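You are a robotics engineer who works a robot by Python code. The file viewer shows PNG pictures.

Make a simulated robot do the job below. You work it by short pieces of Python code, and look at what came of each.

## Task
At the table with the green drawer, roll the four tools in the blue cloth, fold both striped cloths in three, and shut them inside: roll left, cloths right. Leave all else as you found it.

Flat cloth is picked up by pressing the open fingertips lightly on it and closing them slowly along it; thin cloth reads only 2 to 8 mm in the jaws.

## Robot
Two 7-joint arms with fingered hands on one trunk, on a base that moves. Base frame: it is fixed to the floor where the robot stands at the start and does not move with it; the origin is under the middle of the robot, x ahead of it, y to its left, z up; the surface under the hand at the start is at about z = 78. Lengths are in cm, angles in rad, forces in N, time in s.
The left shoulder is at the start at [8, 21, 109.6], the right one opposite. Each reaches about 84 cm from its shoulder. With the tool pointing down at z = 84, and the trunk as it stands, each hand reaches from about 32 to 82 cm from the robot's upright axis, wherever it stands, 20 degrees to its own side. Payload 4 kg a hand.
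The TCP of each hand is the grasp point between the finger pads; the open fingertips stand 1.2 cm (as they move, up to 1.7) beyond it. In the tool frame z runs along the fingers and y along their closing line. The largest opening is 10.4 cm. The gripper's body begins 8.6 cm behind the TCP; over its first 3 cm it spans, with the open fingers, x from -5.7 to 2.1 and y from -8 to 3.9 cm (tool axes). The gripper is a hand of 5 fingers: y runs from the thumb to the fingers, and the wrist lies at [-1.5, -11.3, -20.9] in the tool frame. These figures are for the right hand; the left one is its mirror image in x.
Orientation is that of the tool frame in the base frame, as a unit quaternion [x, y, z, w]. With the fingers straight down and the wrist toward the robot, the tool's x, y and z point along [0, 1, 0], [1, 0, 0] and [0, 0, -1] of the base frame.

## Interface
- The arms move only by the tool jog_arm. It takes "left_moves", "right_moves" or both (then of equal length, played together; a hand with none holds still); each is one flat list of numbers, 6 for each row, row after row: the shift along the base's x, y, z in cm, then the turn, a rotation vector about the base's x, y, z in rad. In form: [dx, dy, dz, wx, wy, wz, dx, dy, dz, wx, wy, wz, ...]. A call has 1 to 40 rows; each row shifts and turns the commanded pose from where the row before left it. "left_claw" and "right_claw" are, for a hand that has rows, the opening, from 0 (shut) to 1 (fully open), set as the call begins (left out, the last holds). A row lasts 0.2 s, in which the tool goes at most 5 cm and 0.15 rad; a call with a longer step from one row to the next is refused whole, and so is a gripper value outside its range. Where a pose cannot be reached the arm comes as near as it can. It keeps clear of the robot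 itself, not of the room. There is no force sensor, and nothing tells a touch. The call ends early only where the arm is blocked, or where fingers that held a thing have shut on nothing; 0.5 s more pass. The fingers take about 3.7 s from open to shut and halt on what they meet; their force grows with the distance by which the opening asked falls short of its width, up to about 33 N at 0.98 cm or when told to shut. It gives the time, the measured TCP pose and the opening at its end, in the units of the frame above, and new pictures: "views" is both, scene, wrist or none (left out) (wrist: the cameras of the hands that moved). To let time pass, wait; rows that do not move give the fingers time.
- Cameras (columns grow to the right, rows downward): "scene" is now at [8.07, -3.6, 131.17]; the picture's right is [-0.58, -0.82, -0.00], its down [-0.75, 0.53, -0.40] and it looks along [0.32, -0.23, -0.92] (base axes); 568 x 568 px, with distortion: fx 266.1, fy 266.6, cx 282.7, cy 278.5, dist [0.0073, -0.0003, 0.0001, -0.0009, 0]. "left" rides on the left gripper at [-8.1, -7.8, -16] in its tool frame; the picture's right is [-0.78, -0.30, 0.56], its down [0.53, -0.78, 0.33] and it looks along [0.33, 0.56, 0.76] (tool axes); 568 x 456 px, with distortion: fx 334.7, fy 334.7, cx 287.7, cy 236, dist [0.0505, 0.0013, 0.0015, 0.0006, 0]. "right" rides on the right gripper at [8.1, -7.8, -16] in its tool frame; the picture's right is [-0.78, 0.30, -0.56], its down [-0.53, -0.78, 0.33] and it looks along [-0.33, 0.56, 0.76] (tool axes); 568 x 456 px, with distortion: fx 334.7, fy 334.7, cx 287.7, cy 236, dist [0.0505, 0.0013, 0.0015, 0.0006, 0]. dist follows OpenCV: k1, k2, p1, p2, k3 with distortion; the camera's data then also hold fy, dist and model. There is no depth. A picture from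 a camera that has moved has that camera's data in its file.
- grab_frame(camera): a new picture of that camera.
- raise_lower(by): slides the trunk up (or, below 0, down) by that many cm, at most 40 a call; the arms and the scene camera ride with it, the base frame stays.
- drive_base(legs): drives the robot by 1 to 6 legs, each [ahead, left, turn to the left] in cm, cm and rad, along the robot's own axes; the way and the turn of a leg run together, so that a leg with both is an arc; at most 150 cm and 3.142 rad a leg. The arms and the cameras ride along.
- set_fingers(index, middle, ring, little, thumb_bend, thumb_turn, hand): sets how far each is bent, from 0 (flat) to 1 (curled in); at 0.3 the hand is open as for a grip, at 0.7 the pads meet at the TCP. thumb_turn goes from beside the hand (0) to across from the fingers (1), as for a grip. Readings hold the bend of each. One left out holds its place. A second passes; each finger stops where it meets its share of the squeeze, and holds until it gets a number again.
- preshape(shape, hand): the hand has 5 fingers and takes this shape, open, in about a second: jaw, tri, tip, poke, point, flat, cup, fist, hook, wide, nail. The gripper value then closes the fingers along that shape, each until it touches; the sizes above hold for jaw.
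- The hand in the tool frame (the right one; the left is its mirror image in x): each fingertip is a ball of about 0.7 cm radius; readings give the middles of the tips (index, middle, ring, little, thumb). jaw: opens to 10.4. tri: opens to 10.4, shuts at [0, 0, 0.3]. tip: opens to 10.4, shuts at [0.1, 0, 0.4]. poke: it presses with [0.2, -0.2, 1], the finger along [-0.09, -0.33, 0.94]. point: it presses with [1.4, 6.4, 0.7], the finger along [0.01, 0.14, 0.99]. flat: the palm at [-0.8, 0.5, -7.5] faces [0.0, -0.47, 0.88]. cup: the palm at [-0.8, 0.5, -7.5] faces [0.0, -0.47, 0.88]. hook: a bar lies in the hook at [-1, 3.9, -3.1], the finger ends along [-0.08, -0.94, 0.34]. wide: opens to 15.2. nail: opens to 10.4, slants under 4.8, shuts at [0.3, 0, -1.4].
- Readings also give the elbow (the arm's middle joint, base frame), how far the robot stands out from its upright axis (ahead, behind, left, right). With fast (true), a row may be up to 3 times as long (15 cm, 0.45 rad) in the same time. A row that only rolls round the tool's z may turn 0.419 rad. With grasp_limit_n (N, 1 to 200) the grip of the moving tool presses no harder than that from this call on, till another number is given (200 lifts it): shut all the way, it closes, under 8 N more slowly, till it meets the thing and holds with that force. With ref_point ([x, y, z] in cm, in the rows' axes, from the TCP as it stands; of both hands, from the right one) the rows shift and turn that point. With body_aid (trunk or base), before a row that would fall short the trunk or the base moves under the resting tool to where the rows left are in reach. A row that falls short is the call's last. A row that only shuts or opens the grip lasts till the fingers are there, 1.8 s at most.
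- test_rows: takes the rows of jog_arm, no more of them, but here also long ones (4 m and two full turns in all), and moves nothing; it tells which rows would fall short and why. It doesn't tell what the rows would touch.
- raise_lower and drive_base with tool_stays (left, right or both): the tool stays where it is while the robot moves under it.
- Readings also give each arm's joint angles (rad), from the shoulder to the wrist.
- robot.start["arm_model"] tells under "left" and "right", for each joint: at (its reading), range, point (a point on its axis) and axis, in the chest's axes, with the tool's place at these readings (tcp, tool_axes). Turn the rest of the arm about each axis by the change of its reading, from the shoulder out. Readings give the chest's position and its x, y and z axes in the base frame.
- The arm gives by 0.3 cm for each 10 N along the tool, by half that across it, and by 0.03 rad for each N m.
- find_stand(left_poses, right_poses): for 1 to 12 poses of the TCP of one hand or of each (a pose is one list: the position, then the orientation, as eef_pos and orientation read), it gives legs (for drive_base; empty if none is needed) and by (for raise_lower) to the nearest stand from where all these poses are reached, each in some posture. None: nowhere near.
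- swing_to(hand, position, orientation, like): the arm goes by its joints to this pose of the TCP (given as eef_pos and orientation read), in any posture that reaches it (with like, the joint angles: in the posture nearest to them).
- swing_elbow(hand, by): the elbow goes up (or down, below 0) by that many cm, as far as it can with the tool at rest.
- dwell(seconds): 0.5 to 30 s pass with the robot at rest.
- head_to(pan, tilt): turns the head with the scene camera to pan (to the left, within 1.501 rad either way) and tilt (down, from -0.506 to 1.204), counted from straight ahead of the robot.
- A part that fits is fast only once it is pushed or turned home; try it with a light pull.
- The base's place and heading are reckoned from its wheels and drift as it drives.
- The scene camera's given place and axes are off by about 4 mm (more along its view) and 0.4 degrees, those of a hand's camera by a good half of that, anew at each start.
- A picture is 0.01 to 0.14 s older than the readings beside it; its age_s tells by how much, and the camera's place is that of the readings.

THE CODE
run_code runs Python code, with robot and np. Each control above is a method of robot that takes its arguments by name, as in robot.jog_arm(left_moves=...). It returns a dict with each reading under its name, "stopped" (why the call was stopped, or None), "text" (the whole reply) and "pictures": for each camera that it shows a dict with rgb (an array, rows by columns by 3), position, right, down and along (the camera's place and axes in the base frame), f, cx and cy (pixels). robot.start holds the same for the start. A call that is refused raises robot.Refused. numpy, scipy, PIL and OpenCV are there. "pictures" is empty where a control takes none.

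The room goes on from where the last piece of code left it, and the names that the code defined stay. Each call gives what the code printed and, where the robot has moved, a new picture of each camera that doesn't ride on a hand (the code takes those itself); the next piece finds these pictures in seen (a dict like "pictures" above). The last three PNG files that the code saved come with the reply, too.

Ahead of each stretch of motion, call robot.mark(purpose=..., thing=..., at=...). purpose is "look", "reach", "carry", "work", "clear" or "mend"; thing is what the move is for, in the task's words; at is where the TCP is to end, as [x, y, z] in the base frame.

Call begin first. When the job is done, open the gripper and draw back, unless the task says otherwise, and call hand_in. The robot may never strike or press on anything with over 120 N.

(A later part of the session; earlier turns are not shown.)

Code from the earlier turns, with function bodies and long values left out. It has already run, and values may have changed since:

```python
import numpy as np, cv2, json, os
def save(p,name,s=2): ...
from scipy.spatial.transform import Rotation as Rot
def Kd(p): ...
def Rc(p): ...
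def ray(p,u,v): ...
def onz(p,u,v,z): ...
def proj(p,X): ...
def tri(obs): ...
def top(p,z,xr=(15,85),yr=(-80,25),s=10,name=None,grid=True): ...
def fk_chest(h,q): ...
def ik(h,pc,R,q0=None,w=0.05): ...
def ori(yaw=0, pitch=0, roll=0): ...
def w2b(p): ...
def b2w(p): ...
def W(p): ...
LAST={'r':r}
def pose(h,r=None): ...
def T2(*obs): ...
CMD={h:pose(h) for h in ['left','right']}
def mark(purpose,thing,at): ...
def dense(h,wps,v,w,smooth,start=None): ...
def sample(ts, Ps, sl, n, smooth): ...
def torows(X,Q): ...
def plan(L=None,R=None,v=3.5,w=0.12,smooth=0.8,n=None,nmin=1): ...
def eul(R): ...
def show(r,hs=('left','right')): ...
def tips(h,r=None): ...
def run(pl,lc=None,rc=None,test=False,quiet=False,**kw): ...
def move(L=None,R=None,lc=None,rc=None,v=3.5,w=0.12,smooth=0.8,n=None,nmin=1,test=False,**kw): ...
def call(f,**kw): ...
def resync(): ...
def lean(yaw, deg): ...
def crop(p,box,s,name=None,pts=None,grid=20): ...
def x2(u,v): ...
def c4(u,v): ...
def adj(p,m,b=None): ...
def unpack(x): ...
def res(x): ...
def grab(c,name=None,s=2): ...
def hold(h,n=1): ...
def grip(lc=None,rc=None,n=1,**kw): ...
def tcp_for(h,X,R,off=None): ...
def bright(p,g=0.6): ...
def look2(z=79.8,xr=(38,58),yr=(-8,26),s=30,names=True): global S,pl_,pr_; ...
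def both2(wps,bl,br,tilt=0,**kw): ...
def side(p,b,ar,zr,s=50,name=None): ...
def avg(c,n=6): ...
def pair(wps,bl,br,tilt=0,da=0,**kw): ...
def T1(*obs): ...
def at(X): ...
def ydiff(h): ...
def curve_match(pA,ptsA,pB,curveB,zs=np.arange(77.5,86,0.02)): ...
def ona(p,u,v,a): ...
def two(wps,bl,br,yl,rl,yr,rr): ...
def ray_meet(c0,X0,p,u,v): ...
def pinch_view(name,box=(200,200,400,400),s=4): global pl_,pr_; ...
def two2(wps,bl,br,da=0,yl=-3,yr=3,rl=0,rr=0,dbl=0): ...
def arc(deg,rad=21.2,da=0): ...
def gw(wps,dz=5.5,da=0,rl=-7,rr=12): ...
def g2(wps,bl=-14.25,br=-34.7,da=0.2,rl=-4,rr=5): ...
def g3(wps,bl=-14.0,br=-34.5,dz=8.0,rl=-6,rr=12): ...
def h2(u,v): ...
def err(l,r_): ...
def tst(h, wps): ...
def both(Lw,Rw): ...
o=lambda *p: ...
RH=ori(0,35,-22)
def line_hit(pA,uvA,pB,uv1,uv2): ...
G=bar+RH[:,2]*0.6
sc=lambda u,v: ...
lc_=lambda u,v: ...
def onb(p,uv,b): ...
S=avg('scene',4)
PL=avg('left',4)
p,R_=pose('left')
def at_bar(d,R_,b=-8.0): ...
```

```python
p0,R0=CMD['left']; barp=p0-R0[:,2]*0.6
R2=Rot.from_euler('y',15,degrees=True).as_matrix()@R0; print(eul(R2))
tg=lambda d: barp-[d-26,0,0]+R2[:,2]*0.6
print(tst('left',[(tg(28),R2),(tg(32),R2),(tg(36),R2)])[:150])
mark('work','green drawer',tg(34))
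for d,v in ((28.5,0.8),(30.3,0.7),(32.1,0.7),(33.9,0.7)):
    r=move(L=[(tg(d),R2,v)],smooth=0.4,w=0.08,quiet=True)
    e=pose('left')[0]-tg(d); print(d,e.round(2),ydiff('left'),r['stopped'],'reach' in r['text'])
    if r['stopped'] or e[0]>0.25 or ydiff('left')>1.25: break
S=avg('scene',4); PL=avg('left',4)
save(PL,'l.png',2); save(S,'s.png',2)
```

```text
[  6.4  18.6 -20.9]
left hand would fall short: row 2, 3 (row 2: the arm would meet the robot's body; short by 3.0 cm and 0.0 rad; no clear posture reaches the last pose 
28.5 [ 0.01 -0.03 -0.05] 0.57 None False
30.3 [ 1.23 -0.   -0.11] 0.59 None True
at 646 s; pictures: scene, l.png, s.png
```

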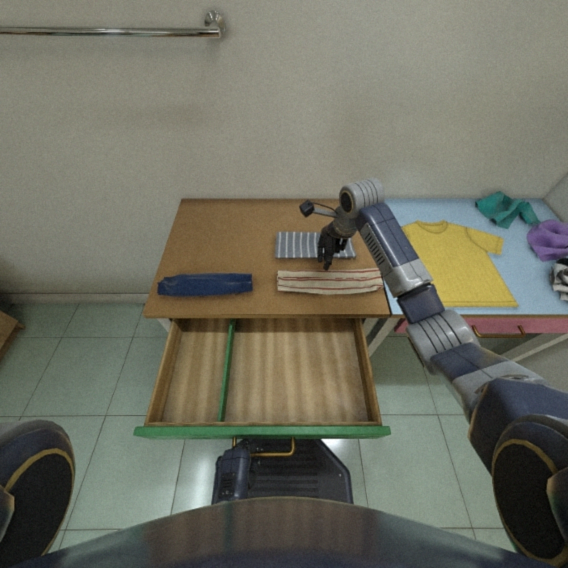

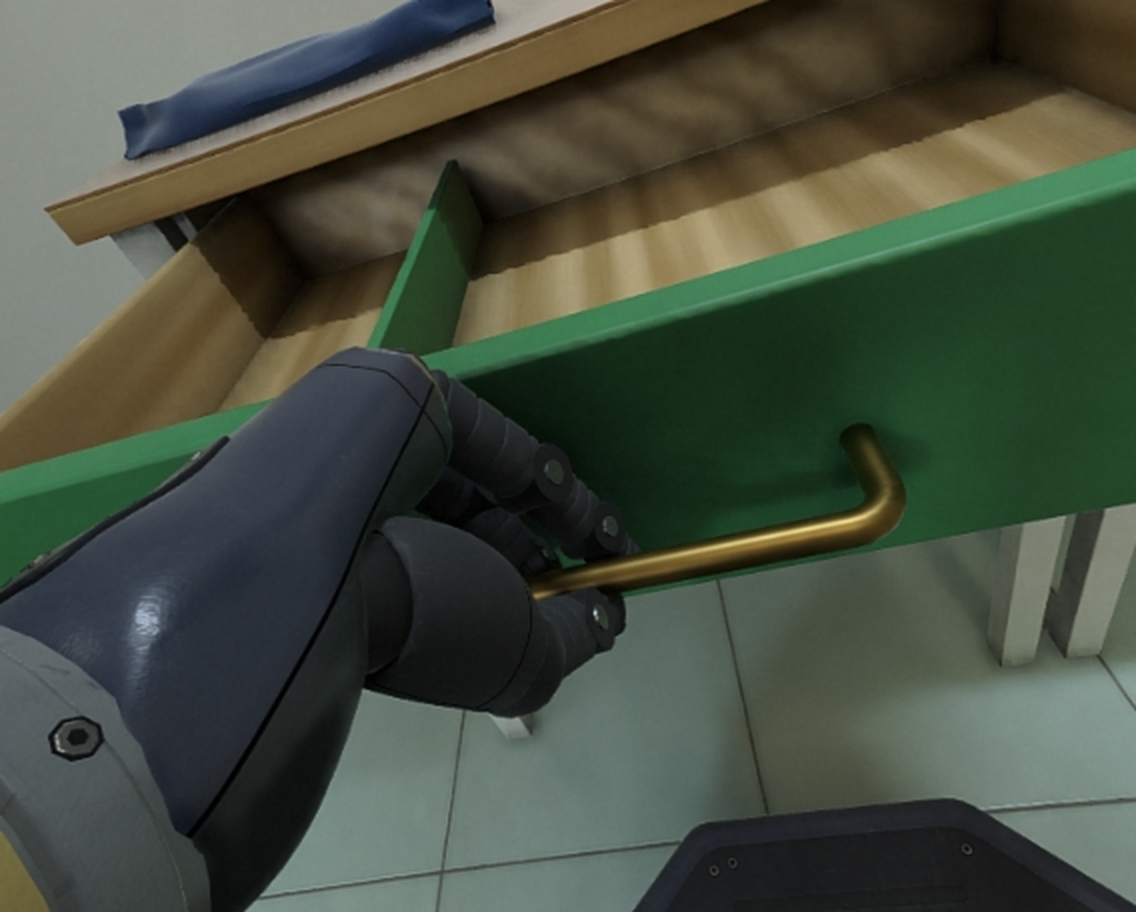

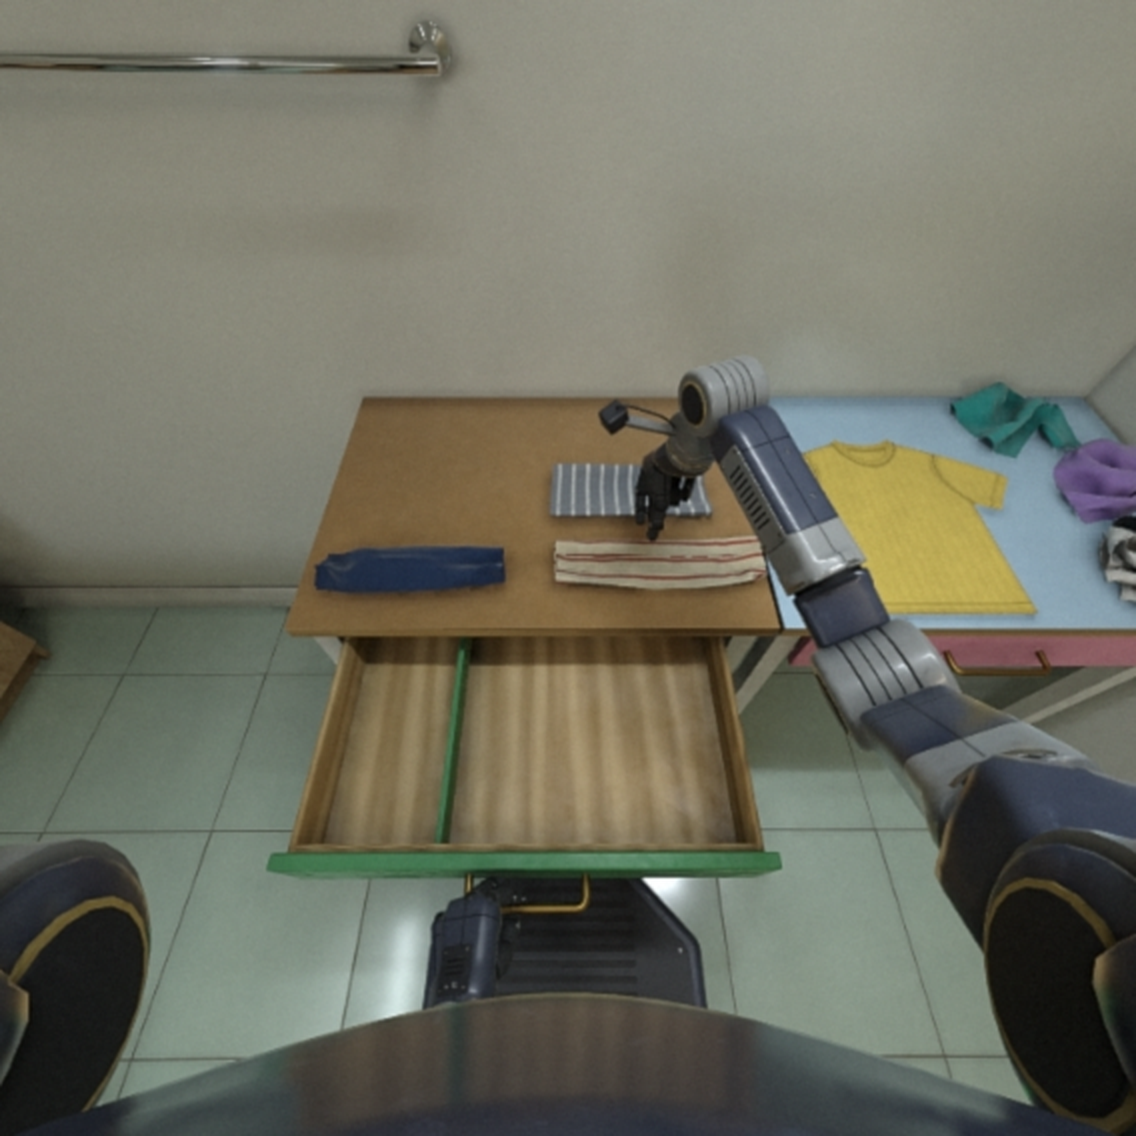

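```python
print([l for l in LAST['r']['text'].split('\n') if 'reach' in l])
resync()
p0,R0=CMD['left']; barp=p0-R0[:,2]*0.6; d0=30.3-barp[0]; print(barp,d0)
for e in ((0,20,-26),(-4,20,-26),(0,15,-26),(0,20,-30),(-4,18,-30)):
    R2=ori(*e); tg=lambda d: barp-[d-d0,0,0]+R2[:,2]*0.6
    print(e,np.degrees(np.arccos(np.clip(R2[1]@R0[1],-1,1))).round(1),tst('left',[(tg(d),R2) for d in (30,31,32,33,34,35,36,37,38)])[:120].split('left fingertips')[0])
am=robot.start['arm_model']
for h in ('left','right'): print(h,[np.round(j['range'],2).tolist() for j in am[h]['joints']] if 'joints' in am[h] else am[h])
```

```text
["left hand out of reach, approached as far as the arm can: row 2 (row 2: the arm would meet the robot's body; short by 0.4 cm and 0.0 rad)"]
[ 1.2577121  -7.84418357 69.13065922] 29.042287897712736
(0, 20, -26) 7.5 every row is in reach

(-4, 20, -26) 11.0 every row is in reach

(0, 15, -26) 9.3 every row is in reach

(0, 20, -30) 10.5 every row is in reach

(-4, 18, -30) 13.9 every row is in reach

left {'at': [-1.16867, 0.51801, 0.51574, 1.87396, -0.62029, -1.70972, 0.35483], 'range': [[-1.8675, 1.8675], [-1.15192, 2.16421], [-2.56563, 2.56563], [0.03491, 2.56563], [-2.86234, 2.86234], [-2.00713, 2.00713], [-3.00197, 3.00197]], 'point': [[7.81, 21.16, 6.99], [7.82, 21.15, -0.01], [9.57, 17.04, -7.82], [12.18, 8.45, -26.91], [17.66, 6.33, -19.06], [31.05, -0.66, -5.35], [35.28, -0.67, -10.93]], 'axis': [[-0.0017, 0.0014, 1.0], [-0.9202, -0.3914, -0.001], [-0.1952, 0.4568, 0.8679], [-0.6331, -0.7345, 0.2441], [-0.6565, 0.3426, -0.672], [-0.2768, -0.9382, -0.2078], [-0.604, 0.0017, 0.797]], 'slides': [False, False, False, False, False, False, False], 'tcp': [42.46, -2.2, -26.24], 'tool_axes': [[0.0, 1.0, -0.0022], [1.0, 0.0, 0.0028], [0.0028, -0.0022, -1.0]]}
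right {'at': [1.35315, 0.46059, -0.60703, 1.92789, 0.67474, -1.71042, -0.42254], 'range': [[-1.8675, 1.8675], [-1.15192, 2.16421], [-2.56563, 2.56563], [0.03491, 2.56563], [-2.86234, 2.86234], [-2.00713, 2.00713], [-3.00197, 3.00197]], 'point': [[7.81, -20.84, 7.05], [7.82, -20.85, 0.05], [8.69, -24.77, -8.0], [9.31, -32.72, -27.53], [14.73, -35.37, -19.81], [27.71, -43.64, -6.41], [31.94, -43.65, -11.99]], 'axis': [[0.0017, -0.0014, -1.0], [-0.9764, -0.216, -0.0013], [0.0975, -0.4352, -0.895], [-0.692, -0.676, 0.2533], [0.636, -0.4051, 0.6568], [-0.3271, -0.9124, -0.2459], [0.6036, -0.0015, -0.7973]], 'slides': [False, False, False, False, False, False, False], 'tcp': [39.1, -42.18, -27.31], 'tool_axes': [[0.0002, 1.0, -0.0018], [1.0, -0.0002, 0.0022], [0.0022, -0.0018, -1.0]]}
at 646 s; pictures: scene
```

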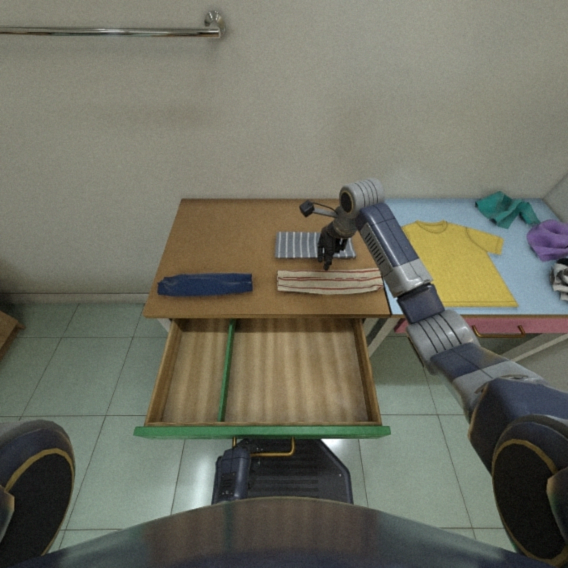

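```python
def Rz(d): return Rot.from_euler('z',d,degrees=True).as_matrix()
def Ry(d): return Rot.from_euler('y',d,degrees=True).as_matrix()
def Rx(d): return Rot.from_euler('x',d,degrees=True).as_matrix()
def rollpath(an,af,yl,yr,tl=0,tr=0,b0=15.0,b1=8.0,off=np.zeros(3),yl0=0,zn=70,zf=68.5,pl=0,pr=0):
    Lw=[((5,-2,88),ori(0,10,-10)),((42.3,19.8,86),ori(yl0,0,0)),((42.3,19.8,79),ori(yl0,0,0)),((42.3,19.8,91),ori(yl0,0,0))]
    Rw=[((43,-10,87),ori(0,-10,0)),((42.3,-3,86),ori(0,0,0)),((42.3,-3,79),ori(0,0,0)),((42.3,-3,91),ori(0,0,0))]
    c0=np.array([42.3,8.4,91]); c1=np.array([(an+af)/2,b0,91]); s1=af-an
    for f in (0.25,0.5,0.75,1.0):
        c=c0+(c1-c0)*f; s=22.8+(s1-22.8)*f; u=Rz(90*f)@np.array([0,s/2,0])
        Lw.append((c+u,Ry(-tl*f)@ori(yl0+(yl-yl0)*f,pl*f,0))); Rw.append((c-u,Ry(-tr*f)@ori(yr*f,pr*f,0)))
    RL,RR=Lw[-1][1],Rw[-1][1]
    Lw+=[((an,b0,76),RL),((an,b1,zn),RL)]; Rw+=[((af,b0,75),RR),((af,b1,zf),RR)]
    return [(np.array(p,float)+off,R_) for p,R_ in Lw],[(np.array(p,float)+off,R_) for p,R_ in Rw]
print((Ry(-10)@ori(90,0,0))[:,2].round(2))
for off in ((0,0,0),(5,0,0),(0,-10,0),(5,-10,0)):
  for yl,yr,tr in ((90,90,0),(70,80,0),(55,75,10)):
    Lw,Rw=rollpath(5.5,27,yl,yr,tr=tr,off=np.array(off,float))
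    print(off,yl,yr,tr,both(Lw,Rw)[:420].replace('\n',' | '))
```

```text
[ 0.17  0.   -0.98]
(0, 0, 0) 90 90 0 left hand would fall short: row 2, 3, 4, 5, 6, 7, 8, 9 (row 2: joint 2, 5 at its end (1 is at the shoulder); short by 29.8 cm and 0.157 rad; another posture of the arm reaches the last pose; with body_aid the robot looks for a place from which the rows are in reach) | 
(0, 0, 0) 70 80 0 left hand would fall short: row 2, 3, 4, 5, 6, 7, 8, 9 (row 2: joint 2, 5 at its end (1 is at the shoulder); short by 29.8 cm and 0.157 rad; another posture of the arm reaches the last pose; with body_aid the robot looks for a place from which the rows are in reach) | 
(0, 0, 0) 55 75 10 left hand would fall short: row 2, 3, 4, 5, 6, 7, 8, 9 (row 2: joint 2, 5 at its end (1 is at the shoulder); short by 29.8 cm and 0.157 rad; another posture of the arm reaches the last pose; with body_aid the robot looks for a place from which the rows are in reach) | 
(5, 0, 0) 90 90 0 left hand would fall short: row 2, 3, 4, 5, 6, 7 (row 2: joint 2, 5 at its end (1 is at the shoulder); short by 33.4 cm and 0.192 rad; another posture of the arm reaches the last pose; with body_aid the robot looks for a place from which the rows are in reach) | 
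(5, 0, 0) 70 80 0 left hand would fall short: row 2, 3, 4, 5, 6, 7, 8 (row 2: joint 2, 5 at its end (1 is at the shoulder); short by 33.4 cm and 0.192 rad; another posture of the arm reaches the last pose; with body_aid the robot looks for a place from which the rows are in reach) | 
(5, 0, 0) 55 75 10 left hand would fall short: row 2, 3, 4, 5, 6, 7, 8, 9 (row 2: joint 2, 5 at its end (1 is at the shoulder); short by 33.4 cm and 0.192 rad; another posture of the arm reaches the last pose; with body_aid the robot looks for a place from which the rows are in reach) | 
(0, -10, 0) 90 90 0 left hand would fall short: row 2, 3, 4, 5, 7, 8, 9, 10 (row 2: joint 5 at its end (1 is at the shoulder); short by 24.6 cm and 0.14 rad; another posture of the arm reaches the last pose; with body_aid the robot looks for a place from which the rows are in reach) | 
(0, -10, 0) 70 80 0 left hand would fall short: row 2, 3, 4, 5, 7, 8, 9, 10 (row 2: joint 5 at its end (1 is at the shoulder); short by 24.6 cm and 0.14 rad; another posture of the arm reaches the last pose; with body_aid the robot looks for a place from which the rows are in reach) | 
(0, -10, 0) 55 75 10 left hand would fall short: row 2, 3, 4, 5, 6, 7, 8, 9, 10 (row 2: joint 5 at its end (1 is at the shoulder); short by 24.6 cm and 0.14 rad; another posture of the arm reaches the last pose; with body_aid the robot looks for a place from which the rows are in reach) | 
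(5, -10, 0) 90 90 0 left hand would fall short: row 2, 3, 4, 5, 6, 7, 8, 9, 10 (row 2: joint 5, 7 at its end (1 is at the shoulder); short by 26.6 cm and 0.157 rad; another posture of the arm reaches the last pose; with body_aid the robot looks for a place from which the rows are in reach) | 
(5, -10, 0) 70 80 0 left hand would fall short: row 2, 3, 4, 5, 6, 7 (row 2: joint 5, 7 at its end (1 is at the shoulder); short by 26.6 cm and 0.157 rad; another posture of the arm reaches the last pose; with body_aid the robot looks for a place from which the rows are in reach) | 
(5, -10, 0) 55 75 10 left hand would fall short: row 2, 3, 4, 5, 6, 8, 9, 10 (row 2: joint 5, 7 at its end (1 is at the shoulder); short by 26.6 cm and 0.157 rad; another posture of the arm reaches the last pose; with body_aid the robot looks for a place from which the rows are in reach) |
at 646 s; pictures: scene
```

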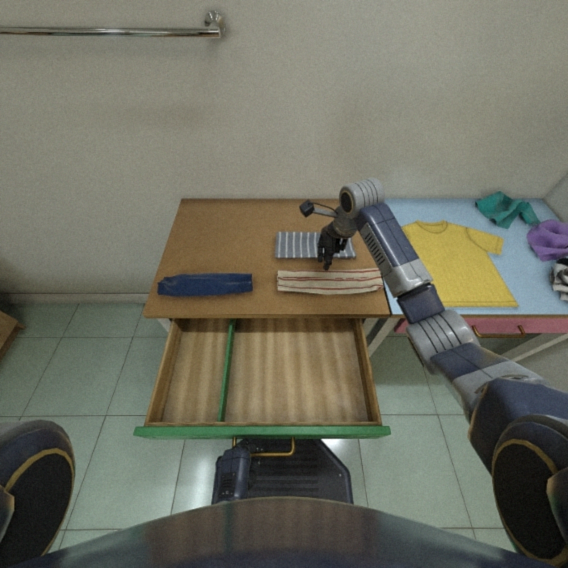

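```python
print(LAST['r']['left_joint angles'],b2w(np.array(LAST['r']['left_elbow'])))
pick=[((42.3,19.8,86),ori(0,0,0)),((42.3,19.8,79),ori(0,0,0))]
cands={'a':[((0,-7,79),ori(0,25,-22)),((20,-6,80),ori(0,25,-15)),((32,4,85),ori(0,15,-5))],
 'b':[((0,-7,79),ori(0,25,-22)),((26,-7,80),ori(0,20,-20)),((36,-2,86),ori(0,5,-8))],
 'c':[((0,-7,79),ori(0,25,-22)),((8,12,80),ori(0,20,-20)),((28,22,84),ori(0,5,-8))],
 'd':[((0,-7,79),ori(0,25,-22)),((18,2,81),ori(0,10,-10)),((32,12,85),ori(0,5,-5))]}
for k,c in cands.items(): print(k,tst('left',c+pick)[:260].split('left fingertips')[0])
```

```text
[0.105, -1.052, -0.304, 1.485, 0.143, 0.564, 0.056] [-31.36753382   4.74318688 108.4       ]
a left hand would fall short: row 3, 4, 5 (row 3: joint 1, 5 at its end (1 is at the shoulder); short by 2.2 cm and 0.035 rad; another posture of the arm reaches the last pose; with body_aid the robot looks for a place from which the rows are in reach)
left fing
b left hand would fall short: row 3, 4, 5 (row 3: joint 5 at its end (1 is at the shoulder); short by 8.0 cm and 0.209 rad; another posture of the arm reaches the last pose; with body_aid the robot looks for a place from which the rows are in reach)
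left fingert
c left hand would fall short: row 2, 3, 4, 5 (row 2: joint 1, 2 at its end (1 is at the shoulder); short by 3.9 cm and 0.017 rad; another posture of the arm reaches the last pose; with body_aid the robot looks for a place from which the rows are in reach)
left f
d left hand would fall short: row 3, 4, 5 (row 3: joint 2, 5 at its end (1 is at the shoulder); short by 11.8 cm and 0.087 rad; another posture of the arm reaches the last pose; with body_aid the robot looks for a place from which the rows are in reach)
left fin
at 646 s; pictures: scene
```

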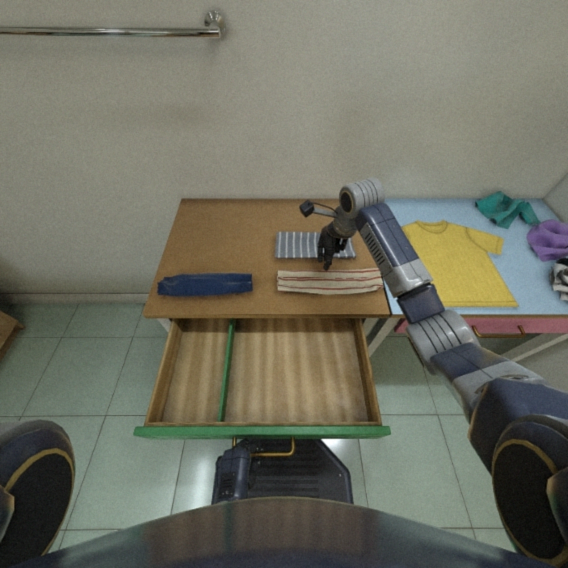

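```python
R2=ori(0,20,-26); tg=lambda d: barp-[d-d0,0,0]+R2[:,2]*0.6
mark('work','green drawer',tg(35))
for d,v in ((30.3,0.5),(31.8,0.6),(33.3,0.6),(34.8,0.6)):
    r=move(L=[(tg(d),R2,v)],smooth=0.4,w=0.08,quiet=True)
    e=pose('left')[0]-tg(d); print(d,e.round(2),ydiff('left'),r['stopped'],'out of reach' in r['text'],r['left_fingertips'][:2],r['left_fingertips'][4])
    if r['stopped'] or e[0]>0.2 or ydiff('left')>1.1: break
S=avg('scene',4); PL=avg('left',4)
save(PL,'l.png',2); save(S,'s.png',2)
```

```text
30.3 [-0.1  -0.17  0.06] 0.6 None False [[-0.35, 0.51, 0.33], [1.09, -0.41, 0.06]] [-0.04, -0.55, 0.2]
31.8 [ 0.06 -0.05  0.02] 0.59 None False [[-0.76, 0.39, 0.47], [1.12, -0.49, -0.08]] [-0.07, -0.64, 0.19]
33.3 [ 0.13 -0.06  0.02] 0.53 None False [[-0.75, 0.37, 0.41], [1.12, -0.49, -0.08]] [0.01, -0.59, 0.19]
34.8 [ 0.04 -0.07  0.02] 0.53 None False [[-0.75, 0.37, 0.41], [1.12, -0.49, -0.08]] [0.01, -0.59, 0.19]
at 651 s; pictures: scene, l.png, s.png
```

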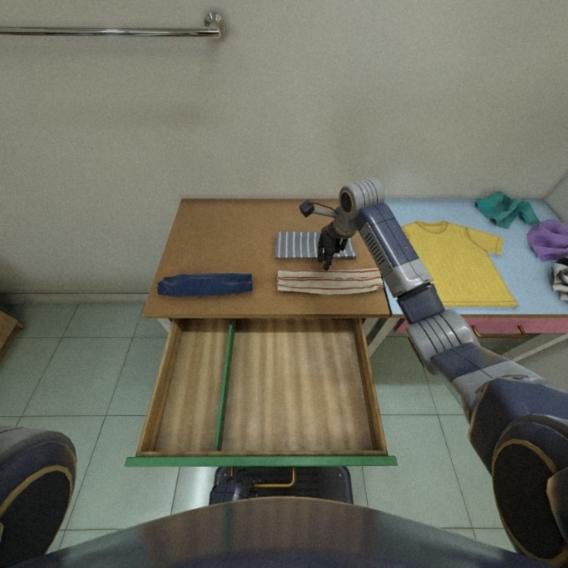

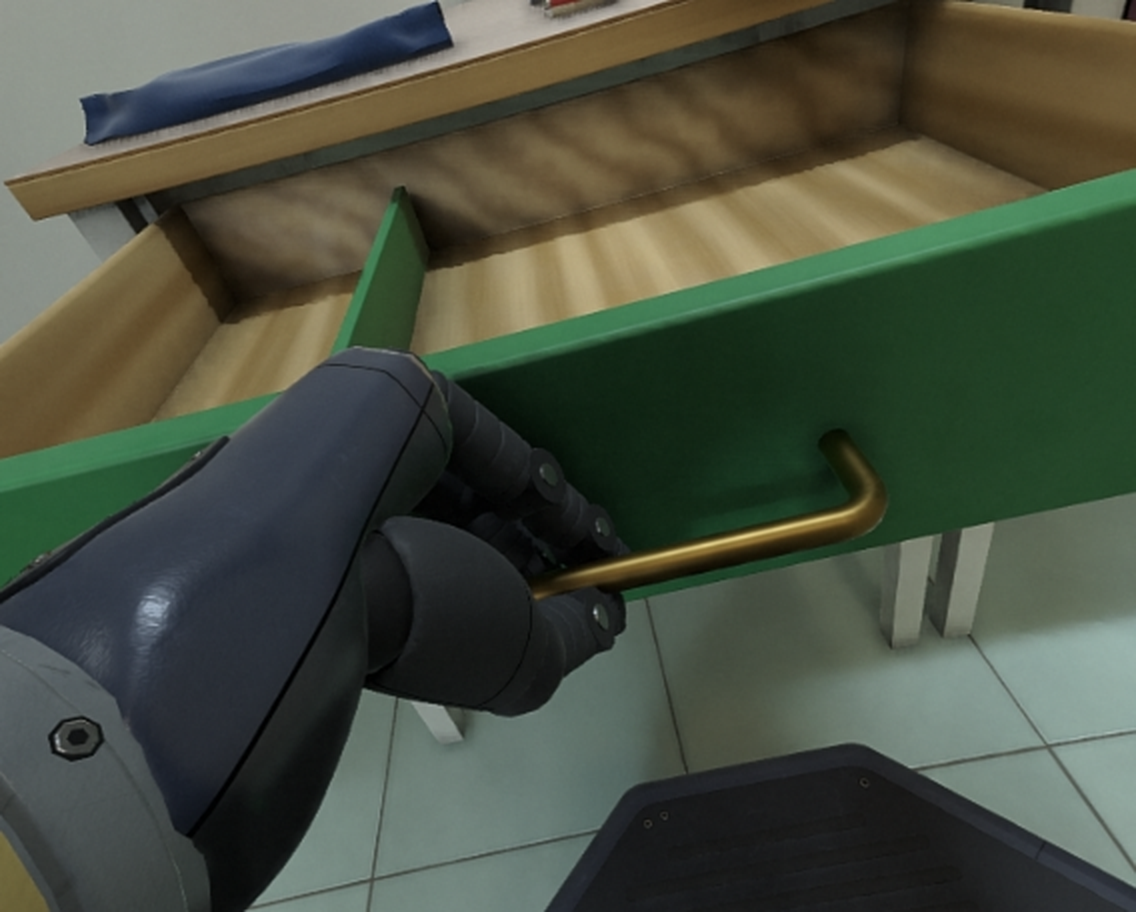

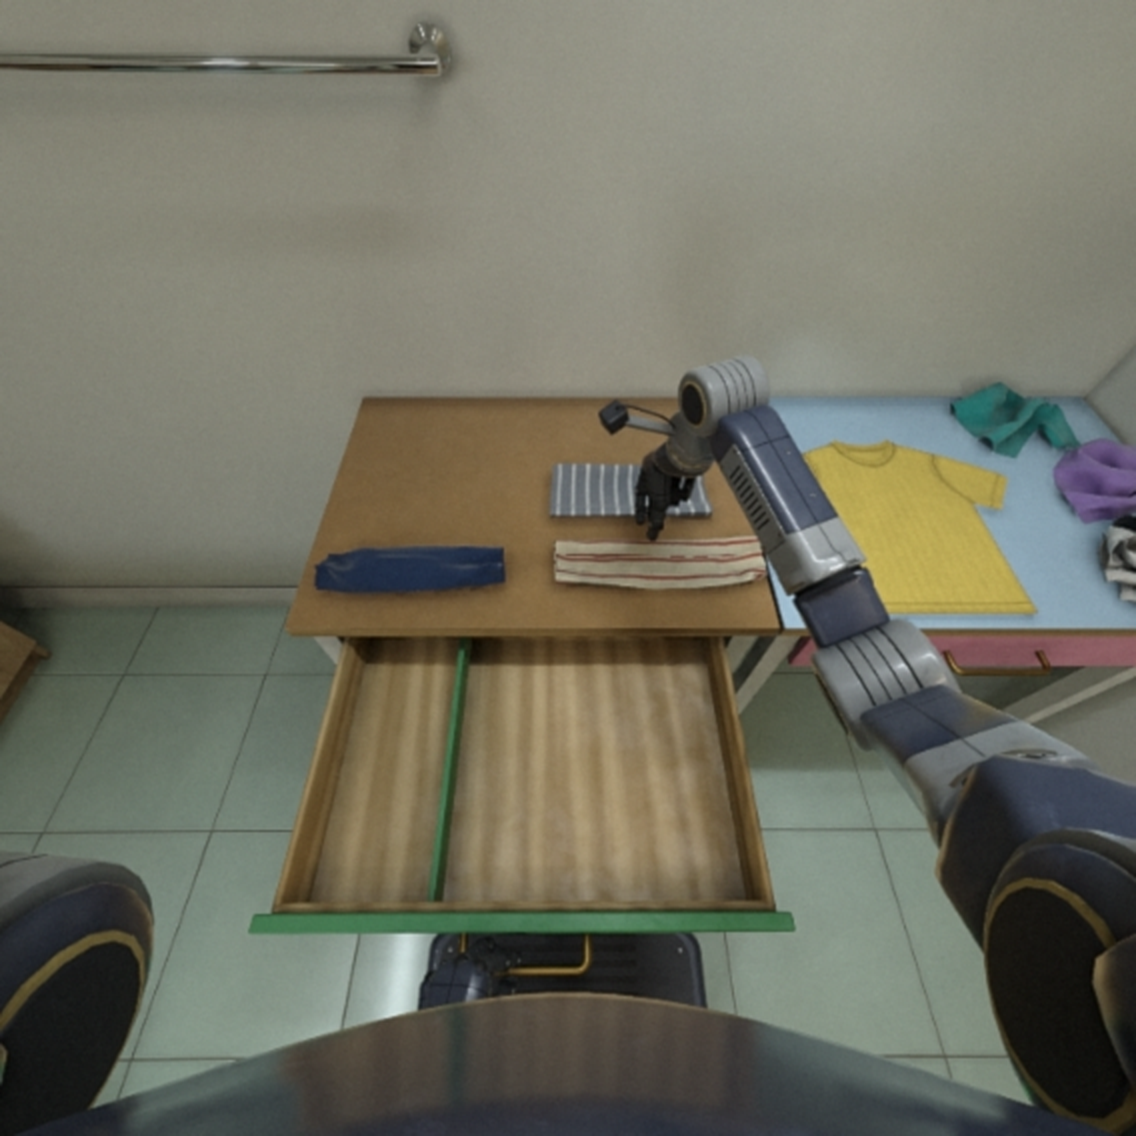

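```python
mark('work','green drawer',tg(36.8))
for d,v in ((35.8,0.5),(36.8,0.5)):
    r=move(L=[(tg(d),R2,v)],smooth=0.3,w=0.08,quiet=True)
    e=pose('left')[0]-tg(d); print(d,e.round(2),ydiff('left'),r['stopped'],'out of reach' in r['text'],r['left_fingertips'][:2],r['left_fingertips'][4])
    if r['stopped'] or e[0]>0.2 or ydiff('left')>0.9: break
S=avg('scene',6); PL=avg('left',4)
save(PL,'l.png',2); top(S,65.5,xr=(-8,42),yr=(-45,28),s=15,name='t.png')
print(r['left_joint angles'],r['right_joint angles'])
```

```text
35.8 [ 0.06 -0.07  0.03] 0.53 None False [[-0.75, 0.37, 0.41], [1.12, -0.49, -0.08]] [0.01, -0.59, 0.19]
36.8 [ 0.17 -0.06  0.04] 0.53 None False [[-0.75, 0.37, 0.41], [1.12, -0.49, -0.08]] [0.01, -0.59, 0.19]
[-0.084, -1.094, -0.309, 1.339, 0.131, 0.806, 0.173] [0.237, 0.838, -0.663, 1.171, 0.492, -1.576, 0.401]
at 653 s; pictures: scene, l.png, t.png
```

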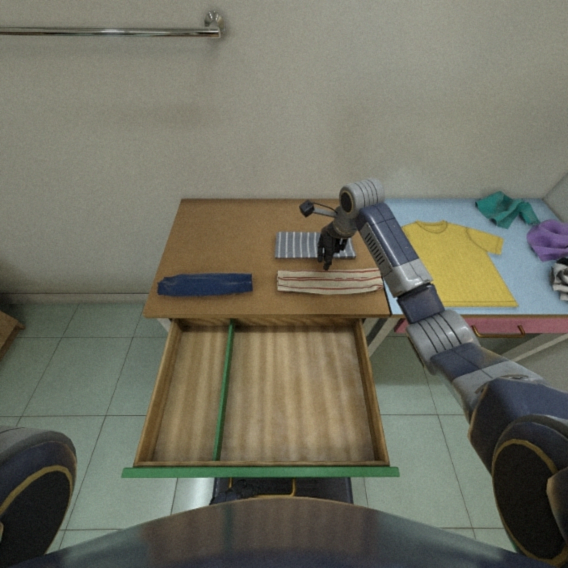

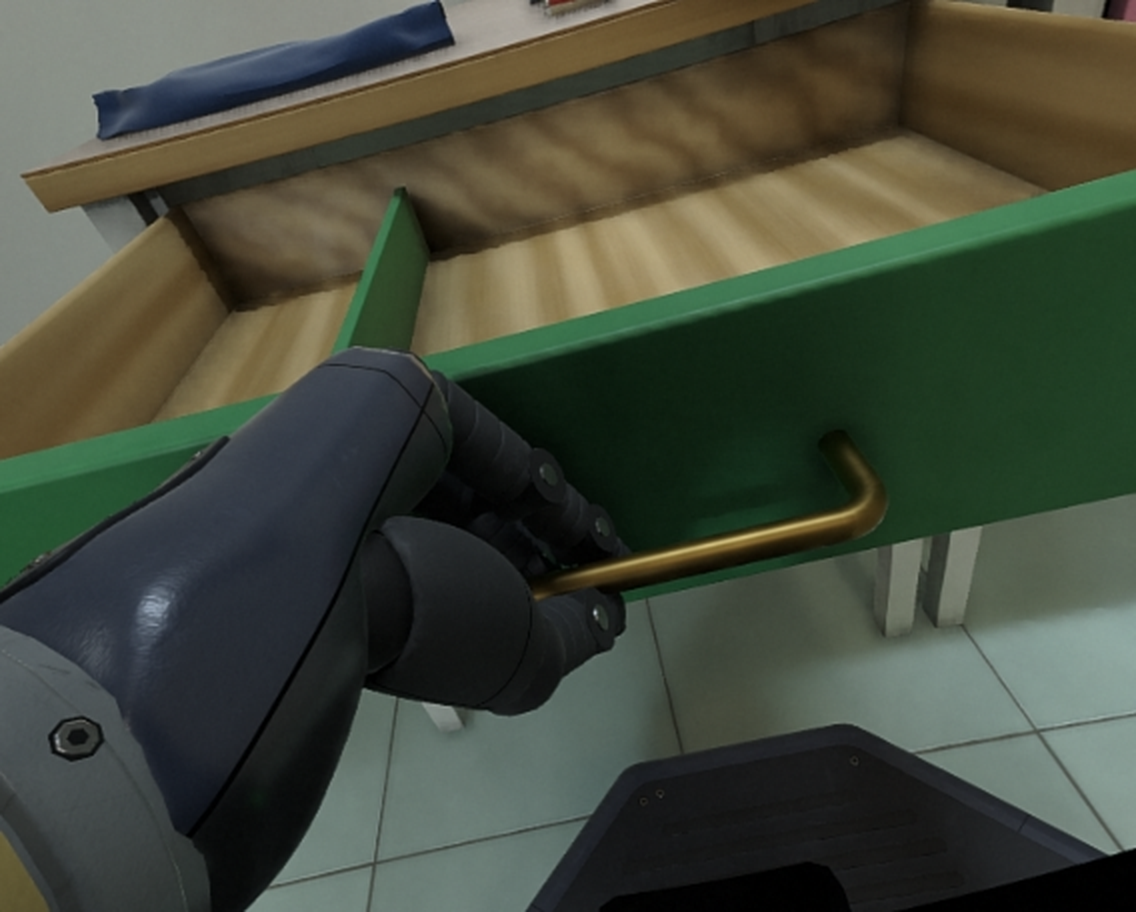

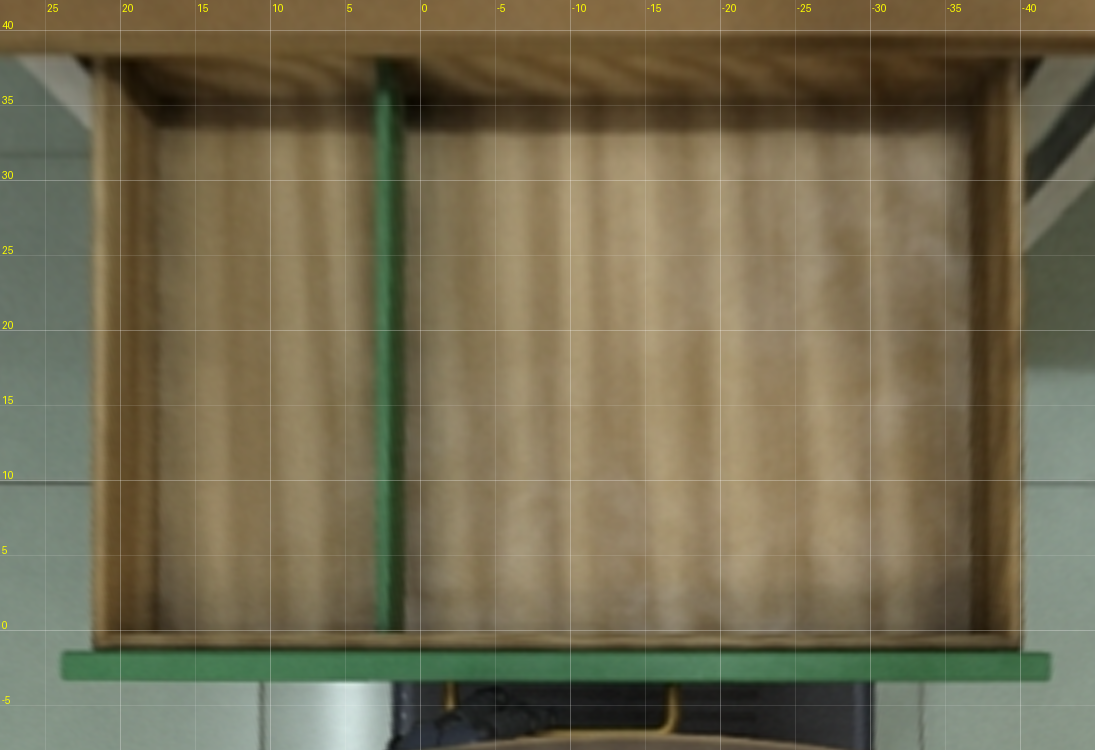

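```python
def spx(a,b,z=65.5): return tuple(proj(S,[a,b,z])[0])
for nm,uvL,ab in (('div',(431,256),(35.5,1.1)),('BR',(901,127),(35.5,-36.5)),('BL',(236,308),(35.4,17.6))):
    print(nm,T1((PL,*h2(*uvL)),(S,*spx(*ab))))
RB=np.array([w2b(e) for e in np.eye(3)]).T   # W->base
def chestW(r=None):
    r=r or LAST['r']; return RB.T@np.array(r['chest position']), RB.T@np.array(r['chest axes']).T
def fk(h,q,ch):
    m=am[h]; Rm=np.eye(3); t=np.zeros(3); pts=[]; axs=[]
    for i in range(7):
        p=np.array(m['point'][i]); ax=np.array(m['axis'][i]); ax=ax/np.linalg.norm(ax)
        pts.append(Rm@p+t); axs.append(Rm@ax)
        Ri=Rot.from_rotvec(ax*(q[i]-m['at'][i])).as_matrix()
        t=Rm@(p-Ri@p)+t; Rm=Rm@Ri
    P=Rm@np.array(m['tcp'])+t; Rt=Rm@np.array(m['tool_axes']).T
    c,C=ch
    return C@P+c, C@Rt, np.array(pts)@C.T+c, np.array(axs)@C.T
CH=chestW()
for h in ('left','right'):
    P,Rt,pts,_=fk(h,LAST['r'][h+'_joint angles'],CH); print(h,P.round(2),pose(h)[0].round(2),eul(Rt),eul(pose(h)[1]),pts[[1,3,5]].round(1))
from scipy.optimize import least_squares
def ik(h,P,R_,q0,ch,qref=None,wq=0.02):
    lo,hi=np.array(am[h]['range']).T; qref=np.array(q0 if qref is None else qref)
    def f(q):
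        p,Rt,_,_=fk(h,q,ch); return np.r_[p-P,20*Rot.from_matrix(Rt@R_.T).as_rotvec(),wq*(q-qref)]
    s=least_squares(f,np.clip(q0,lo+0.03,hi-0.03),bounds=(lo+0.02,hi-0.02),max_nfev=80)
    return s.x,np.linalg.norm(s.fun[:6])
qn=np.array([-0.15,0.3,-0.12,1.8,-0.06,-1.5,0.3])
for yl in (90,70,50):
    Lw,Rw=rollpath(5.0,27,yl,85)
    for h,wps,q in (('left',Lw[2:],qn.copy()),('right',Rw[2:],np.array([0.4,0.42,-0.74,1.9,0.15,-1.57,0.48]))):
        if h=='right' and yl!=90: continue
        print(h,yl)
        for p,R_ in wps:
            q,e=ik(h,p,R_,q,CH); pts=fk(h,q,CH)[2]; print('  ',p.round(0),q.round(2),round(e,2),'elb',pts[3].round(0),'wr',pts[5].round(0))
```

```text
div (array([35.5 ,  1.07, 65.51]), [[-0.2, 0.0], [0.1, -0.0]])
BR (array([ 35.43, -36.54,  65.59]), [[-0.6, 0.1], [0.2, 0.1]])
BL (array([35.45, 17.75, 65.34]), [[0.6, -0.1], [-0.3, 0.1]])
left [-6.22 -8.08 68.68] [-6.13 -8.15 68.66] [ -0.2  20.1 -26. ] [ -0.1  20.1 -25.9] [[ -4.4   7.  121.6]
 [-31.8  10.  109.5]
 [-24.    0.2  82.2]]
right [ 44.15 -25.72  87.11] [ 44.27 -25.79  86.98] [  0.1 -22.2   5.8] [  0.1 -22.3   5.9] [[ -4.6 -35.  121.7]
 [ 15.7 -41.3 100.5]
 [ 41.6 -29.6 110.5]]
left 90
   [42. 20. 79.] [ 0.32  0.37  0.09  1.37  0.23 -1.15 -0.45] 0.0 elb [ 4. 10. 93.] wr [ 31.  21. 100.]
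   [42. 20. 91.] [ 0.33  0.53  0.08  1.58  0.2  -1.51 -0.36] 0.0 elb [ 8. 11. 95.] wr [ 31.  21. 112.]
   [31. 20. 91.] [ 0.31  0.22  0.11  2.02 -0.01 -1.59 -0.03] 0.0 elb [-0.  8. 92.] wr [ 20.  18. 112.]
   [21. 20. 91.] [ 0.28 -0.1   0.05  2.33 -0.27 -1.63  0.36] 0.0 elb [-9.  6. 92.] wr [ 12.  13. 112.]
   [12. 18. 91.] [ 0.23 -0.41 -0.13  2.51 -0.61 -1.71  0.84] 0.0 elb [-18.   4.  95.] wr [  7.   8. 112.]
   [ 5. 15. 91.] [ 0.09 -0.58 -0.34  2.55 -0.93 -1.99  1.39] 0.59 elb [-22.   6.  97.] wr [  4.   3. 111.]
   [ 5. 15. 76.] [ 0.09 -0.75 -0.18  2.11 -0.77 -1.45  1.75] 0.0 elb [-26.   5. 101.] wr [ 4.  4. 97.]
   [ 5.  8. 70.] [ 0.13 -0.66 -0.44  1.83 -0.89 -1.49  2.03] 0.0 elb [-24.   5.  99.] wr [ 4. -3. 91.]
right 90
   [42. -3. 79.] [-0.35  0.77 -0.8   0.94 -0.04 -1.19  1.08] 0.0 elb [ 15. -30.  99.] wr [ 31.  -5. 100.]
   [42. -3. 91.] [-0.32  0.9  -0.75  1.17  0.05 -1.5   0.97] 0.0 elb [ 17. -29. 102.] wr [ 31.  -5. 112.]
   [40. -0. 91.] [-0.27  0.86 -0.78  1.25  0.21 -1.37  0.65] 0.0 elb [ 17. -31. 101.] wr [ 30.  -6. 112.]
   [37.  4. 91.] [-0.28  0.88 -0.8   1.23  0.42 -1.26  0.33] 0.0 elb [ 17. -30. 102.] wr [ 30.  -5. 112.]
   [33.  9. 91.] [-0.38  0.93 -0.8   1.14  0.64 -1.18  0.  ] 0.0 elb [ 18. -28. 103.] wr [ 29.  -2. 112.]
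   [27. 15. 91.] [-0.54  1.01 -0.78  0.98  0.86 -1.15 -0.33] 0.0 elb [ 17. -24. 104.] wr [ 28.   4. 112.]
   [27. 15. 75.] [-0.66  0.88 -0.76  0.57  0.95 -0.77 -0.63] 0.0 elb [ 14. -23. 101.] wr [28.  4. 96.]
   [27.  8. 68.] [-0.5   0.69 -0.77  0.67  0.96 -0.71 -0.79] 0.0 elb [ 12. -28.  98.] wr [28. -3. 89.]
left 70
   [42. 20. 79.] [ 0.32  0.37  0.09  1.37  0.23 -1.15 -0.45] 0.0 elb [ 4. 10. 93.] wr [ 31.  21. 100.]
   [42. 20. 91.] [ 0.33  0.53  0.08  1.58  0.2  -1.51 -0.36] 0.0 elb [ 8. 11. 95.] wr [ 31.  21. 112.]
   [31. 20. 91.] [ 0.33  0.22  0.12  2.01  0.06 -1.59 -0.13] 0.0 elb [ 0.  8. 92.] wr [ 20.  19. 112.]
   [21. 20. 91.] [ 0.34 -0.11  0.1   2.34 -0.1  -1.59  0.14] 0.0 elb [-9.  5. 92.] wr [ 11.  14. 112.]
   [12. 18. 91.] [-0.52 -0.64  0.54  2.55 -0.24 -1.65  0.99] 0.51 elb [-22.  16.  98.] wr [  5.   9. 112.]
   [ 5. 15. 91.] [-0.63 -0.74 -0.01  2.55 -0.74 -1.99  1.64] 2.35 elb [-22.  20. 101.] wr [  1.   3. 110.]
   [ 5. 15. 76.] [-0.61 -0.89  0.03  2.15 -0.61 -1.46  1.95] 0.0 elb [-25.  21. 104.] wr [-0.  5. 97.]
   [ 5.  8. 70.] [-0.58 -0.66 -0.2   1.87 -0.71 -1.55  2.12] 0.0 elb [-21.  18.  99.] wr [-0. -2. 91.]
left 50
   [42. 20. 79.] [ 0.32  0.37  0.09  1.37  0.23 -1.15 -0.45] 0.0 elb [ 4. 10. 93.] wr [ 31.  21. 100.]
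   [42. 20. 91.] [ 0.33  0.53  0.08  1.58  0.2  -1.51 -0.36] 0.0 elb [ 8. 11. 95.] wr [ 31.  21. 112.]
   [31. 20. 91.] [ 0.36  0.23  0.14  2.    0.13 -1.6  -0.23] 0.0 elb [ 0.  8. 92.] wr [ 20.  19. 112.]
   [21. 20. 91.] [ 0.4  -0.11  0.16  2.33  0.08 -1.59 -0.08] 0.0 elb [-9.  5. 92.] wr [ 10.  16. 112.]
   [12. 18. 91.] [-0.43 -0.78  0.66  2.55  0.06 -1.36  0.71] 0.93 elb [-25.  15. 101.] wr [  3.  12. 111.]
   [ 5. 15. 91.] [-1.54 -1.13 -0.03  2.55 -0.53 -1.99  2.37] 3.43 elb [ -5.  35. 111.] wr [ -5.   5. 108.]
   [ 5. 15. 76.] [-1.53 -1.09  0.05  2.16 -0.39 -1.57  2.48] 0.0 elb [ -6.  34. 110.] wr [-3.  7. 97.]
   [ 5.  8. 70.] [-1.54 -0.74  0.03  1.91 -0.41 -1.66  2.45] 0.0 elb [ -5.  29. 101.] wr [-3.  0. 91.]
at 653 s; pictures: none, as the robot has not moved
```

```python
pick=[((42.3,19.8,86),ori(0,0,0)),((42.3,19.8,79),ori(0,0,0))]
cands={
 'rev':[((4,-8,69),ori(0,35,-22)),((30,-8,69),ori(0,35,-22)),((27,-6,80),ori(0,25,-19)),((35,-4,86.5),ori(0,5,-12)),((44,-4,87),ori(0,-10,-5))],
 'e':[((-6.5,-7,78),ori(0,22,-26)),((10,-7,78),ori(0,45,-22)),((30,-7,82),ori(0,45,-15)),((40,-2,86),ori(0,15,-8))],
 'f':[((-6.5,-7,78),ori(0,22,-26)),((10,-2,78),ori(0,45,-15)),((30,6,83),ori(0,45,-5)),((40,14,86),ori(0,15,0))],
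 'g':[((-6.5,-7,78),ori(0,22,-26)),((10,-10,78),ori(0,25,-22)),((28,-12,81),ori(0,15,-15)),((40,-4,86),ori(0,0,-8))],
 'h':[((-6.5,-7,78),ori(0,22,-26)),((6,-2,78),ori(0,20,-10)),((22,4,79),ori(0,10,0)),((34,12,85),ori(0,0,0))],
 'i':[((-6.5,-7,78),ori(0,22,-26)),((6,4,78),ori(15,20,-5)),((22,12,79),ori(15,15,0)),((34,17,85),ori(5,5,0))],
}
for k,c in cands.items(): print(k,tst('left',c+pick)[:200].split('left fingertips')[0].replace('\n',''))
```

```text
rev left hand would fall short: row 1 (row 1: the arm would meet the robot's body; short by 1.4 cm and 0.035 rad; another posture of the arm reaches the last pose; with body_aid the robot looks for a plac
e left hand would fall short: row 4, 5, 6 (row 4: joint 5 at its end (1 is at the shoulder); short by 3.4 cm and 0.157 rad; another posture of the arm reaches the last pose; with body_aid the robot look
f every row is in reach
g left hand would fall short: row 4, 5, 6 (row 4: joint 5 at its end (1 is at the shoulder); short by 11.2 cm and 0.209 rad; another posture of the arm reaches the last pose; with body_aid the robot loo
h left hand would fall short: row 4, 5, 6 (row 4: joint 1, 2, 5 at its end (1 is at the shoulder); short by 12.8 cm and 0.157 rad; another posture of the arm reaches the last pose; with body_aid the rob
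i left hand would fall short: row 4, 5, 6 (row 4: joint 2, 5 at its end (1 is at the shoulder); short by 9.4 cm and 0.175 rad; another posture of the arm reaches the last pose; with body_aid the robot l
at 653 s; pictures: scene
```

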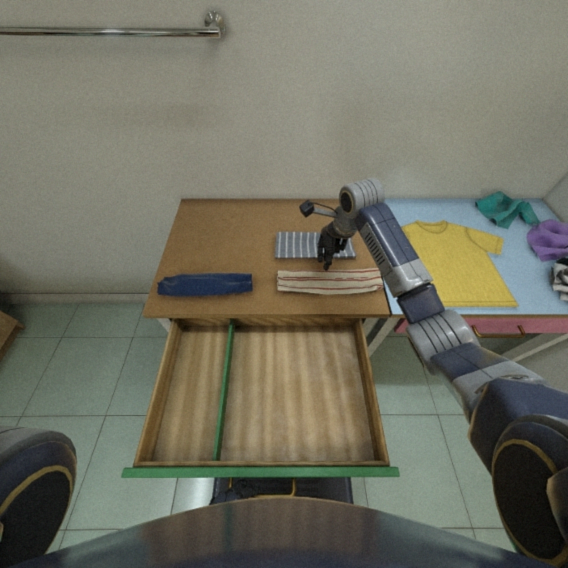

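```python
preL=cands['f']
preR=[((44,-22,87),ori(0,-15,0)),((44,-18,87),ori(0,-10,0)),((43,-14,87),ori(0,-5,0)),((43,-14,87),ori(0,0,0))]
def rp(an,af,yl,yr,off=(0,0,0),b0=14.5,b1=8.0,zc=89,tl=0,tr=0,pl=0,pr=0,turn=0):
    Lw=[((42.3,19.8,86),ori(0,0,0)),((42.3,19.8,79),ori(0,0,0)),((42.3,19.8,zc),ori(0,0,0))]
    Rw=[((42.3,-3,86),ori(0,0,0)),((42.3,-3,79),ori(0,0,0)),((42.3,-3,zc),ori(0,0,0))]
    c0=np.array([42.3,8.4,zc]); c1=np.array([(an+af)/2,b0,zc-4]); s1=af-an
    for f in (0.25,0.5,0.75,1.0):
        c=c0+(c1-c0)*f; c[2]=zc if f<0.9 else zc-4; s=22.8+(s1-22.8)*f; u=Rz(90*f)@np.array([0,s/2,0])
        Lw.append((c+u,Ry(-tl*f)@ori(yl*f,pl*f,0))); Rw.append((c-u,Ry(-tr*f)@ori(yr*f,pr*f,0)))
    RL,RR=Lw[-1][1],Rw[-1][1]
    Lw+=[((an,b0,75),RL),((an,b1,68),RL)]; Rw+=[((af,b0,75),RR),((af,b1,68),RR)]
    ax=np.array([-12.2,-14.2,0]); T=lambda p,R_:(Rz(-turn)@(np.array(p,float)+np.array(off)-ax)+ax,Rz(-turn)@R_)
    return [T(*w) for w in Lw],[T(*w) for w in Rw]
for off in ((0,0,0),(6,0,0),(0,-8,0),(6,-8,0)):
  for yl,yr in ((90,90),(75,80)):
    Lw,Rw=rp(5.0,27.5,yl,yr,off)
    print(off,yl,yr,both(preL+Lw,preR+Rw)[:520].replace('\n',' | ').replace('with body_aid the robot looks for a place from which the rows are in reach',''))
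```

```text
(0, 0, 0) 90 90 every row is in reach | 
(0, 0, 0) 75 80 left hand would fall short: row 10 (row 10: the arm would meet the robot's body; short by 1.0 cm and 0.035 rad; another posture of the arm reaches the last pose; ) | 
(6, 0, 0) 90 90 right hand would fall short: row 12, 13 (row 12: joint 4 at its end (1 is at the shoulder); short by 1.3 cm and 0.0 rad; the last pose is in reach with the trunk moved by -10.0 cm; ) | 
(6, 0, 0) 75 80 every row is in reach | 
(0, -8, 0) 90 90 every row is in reach | 
(0, -8, 0) 75 80 every row is in reach | 
(6, -8, 0) 90 90 every row is in reach | 
(6, -8, 0) 75 80 every row is in reach |
at 653 s; pictures: scene
```

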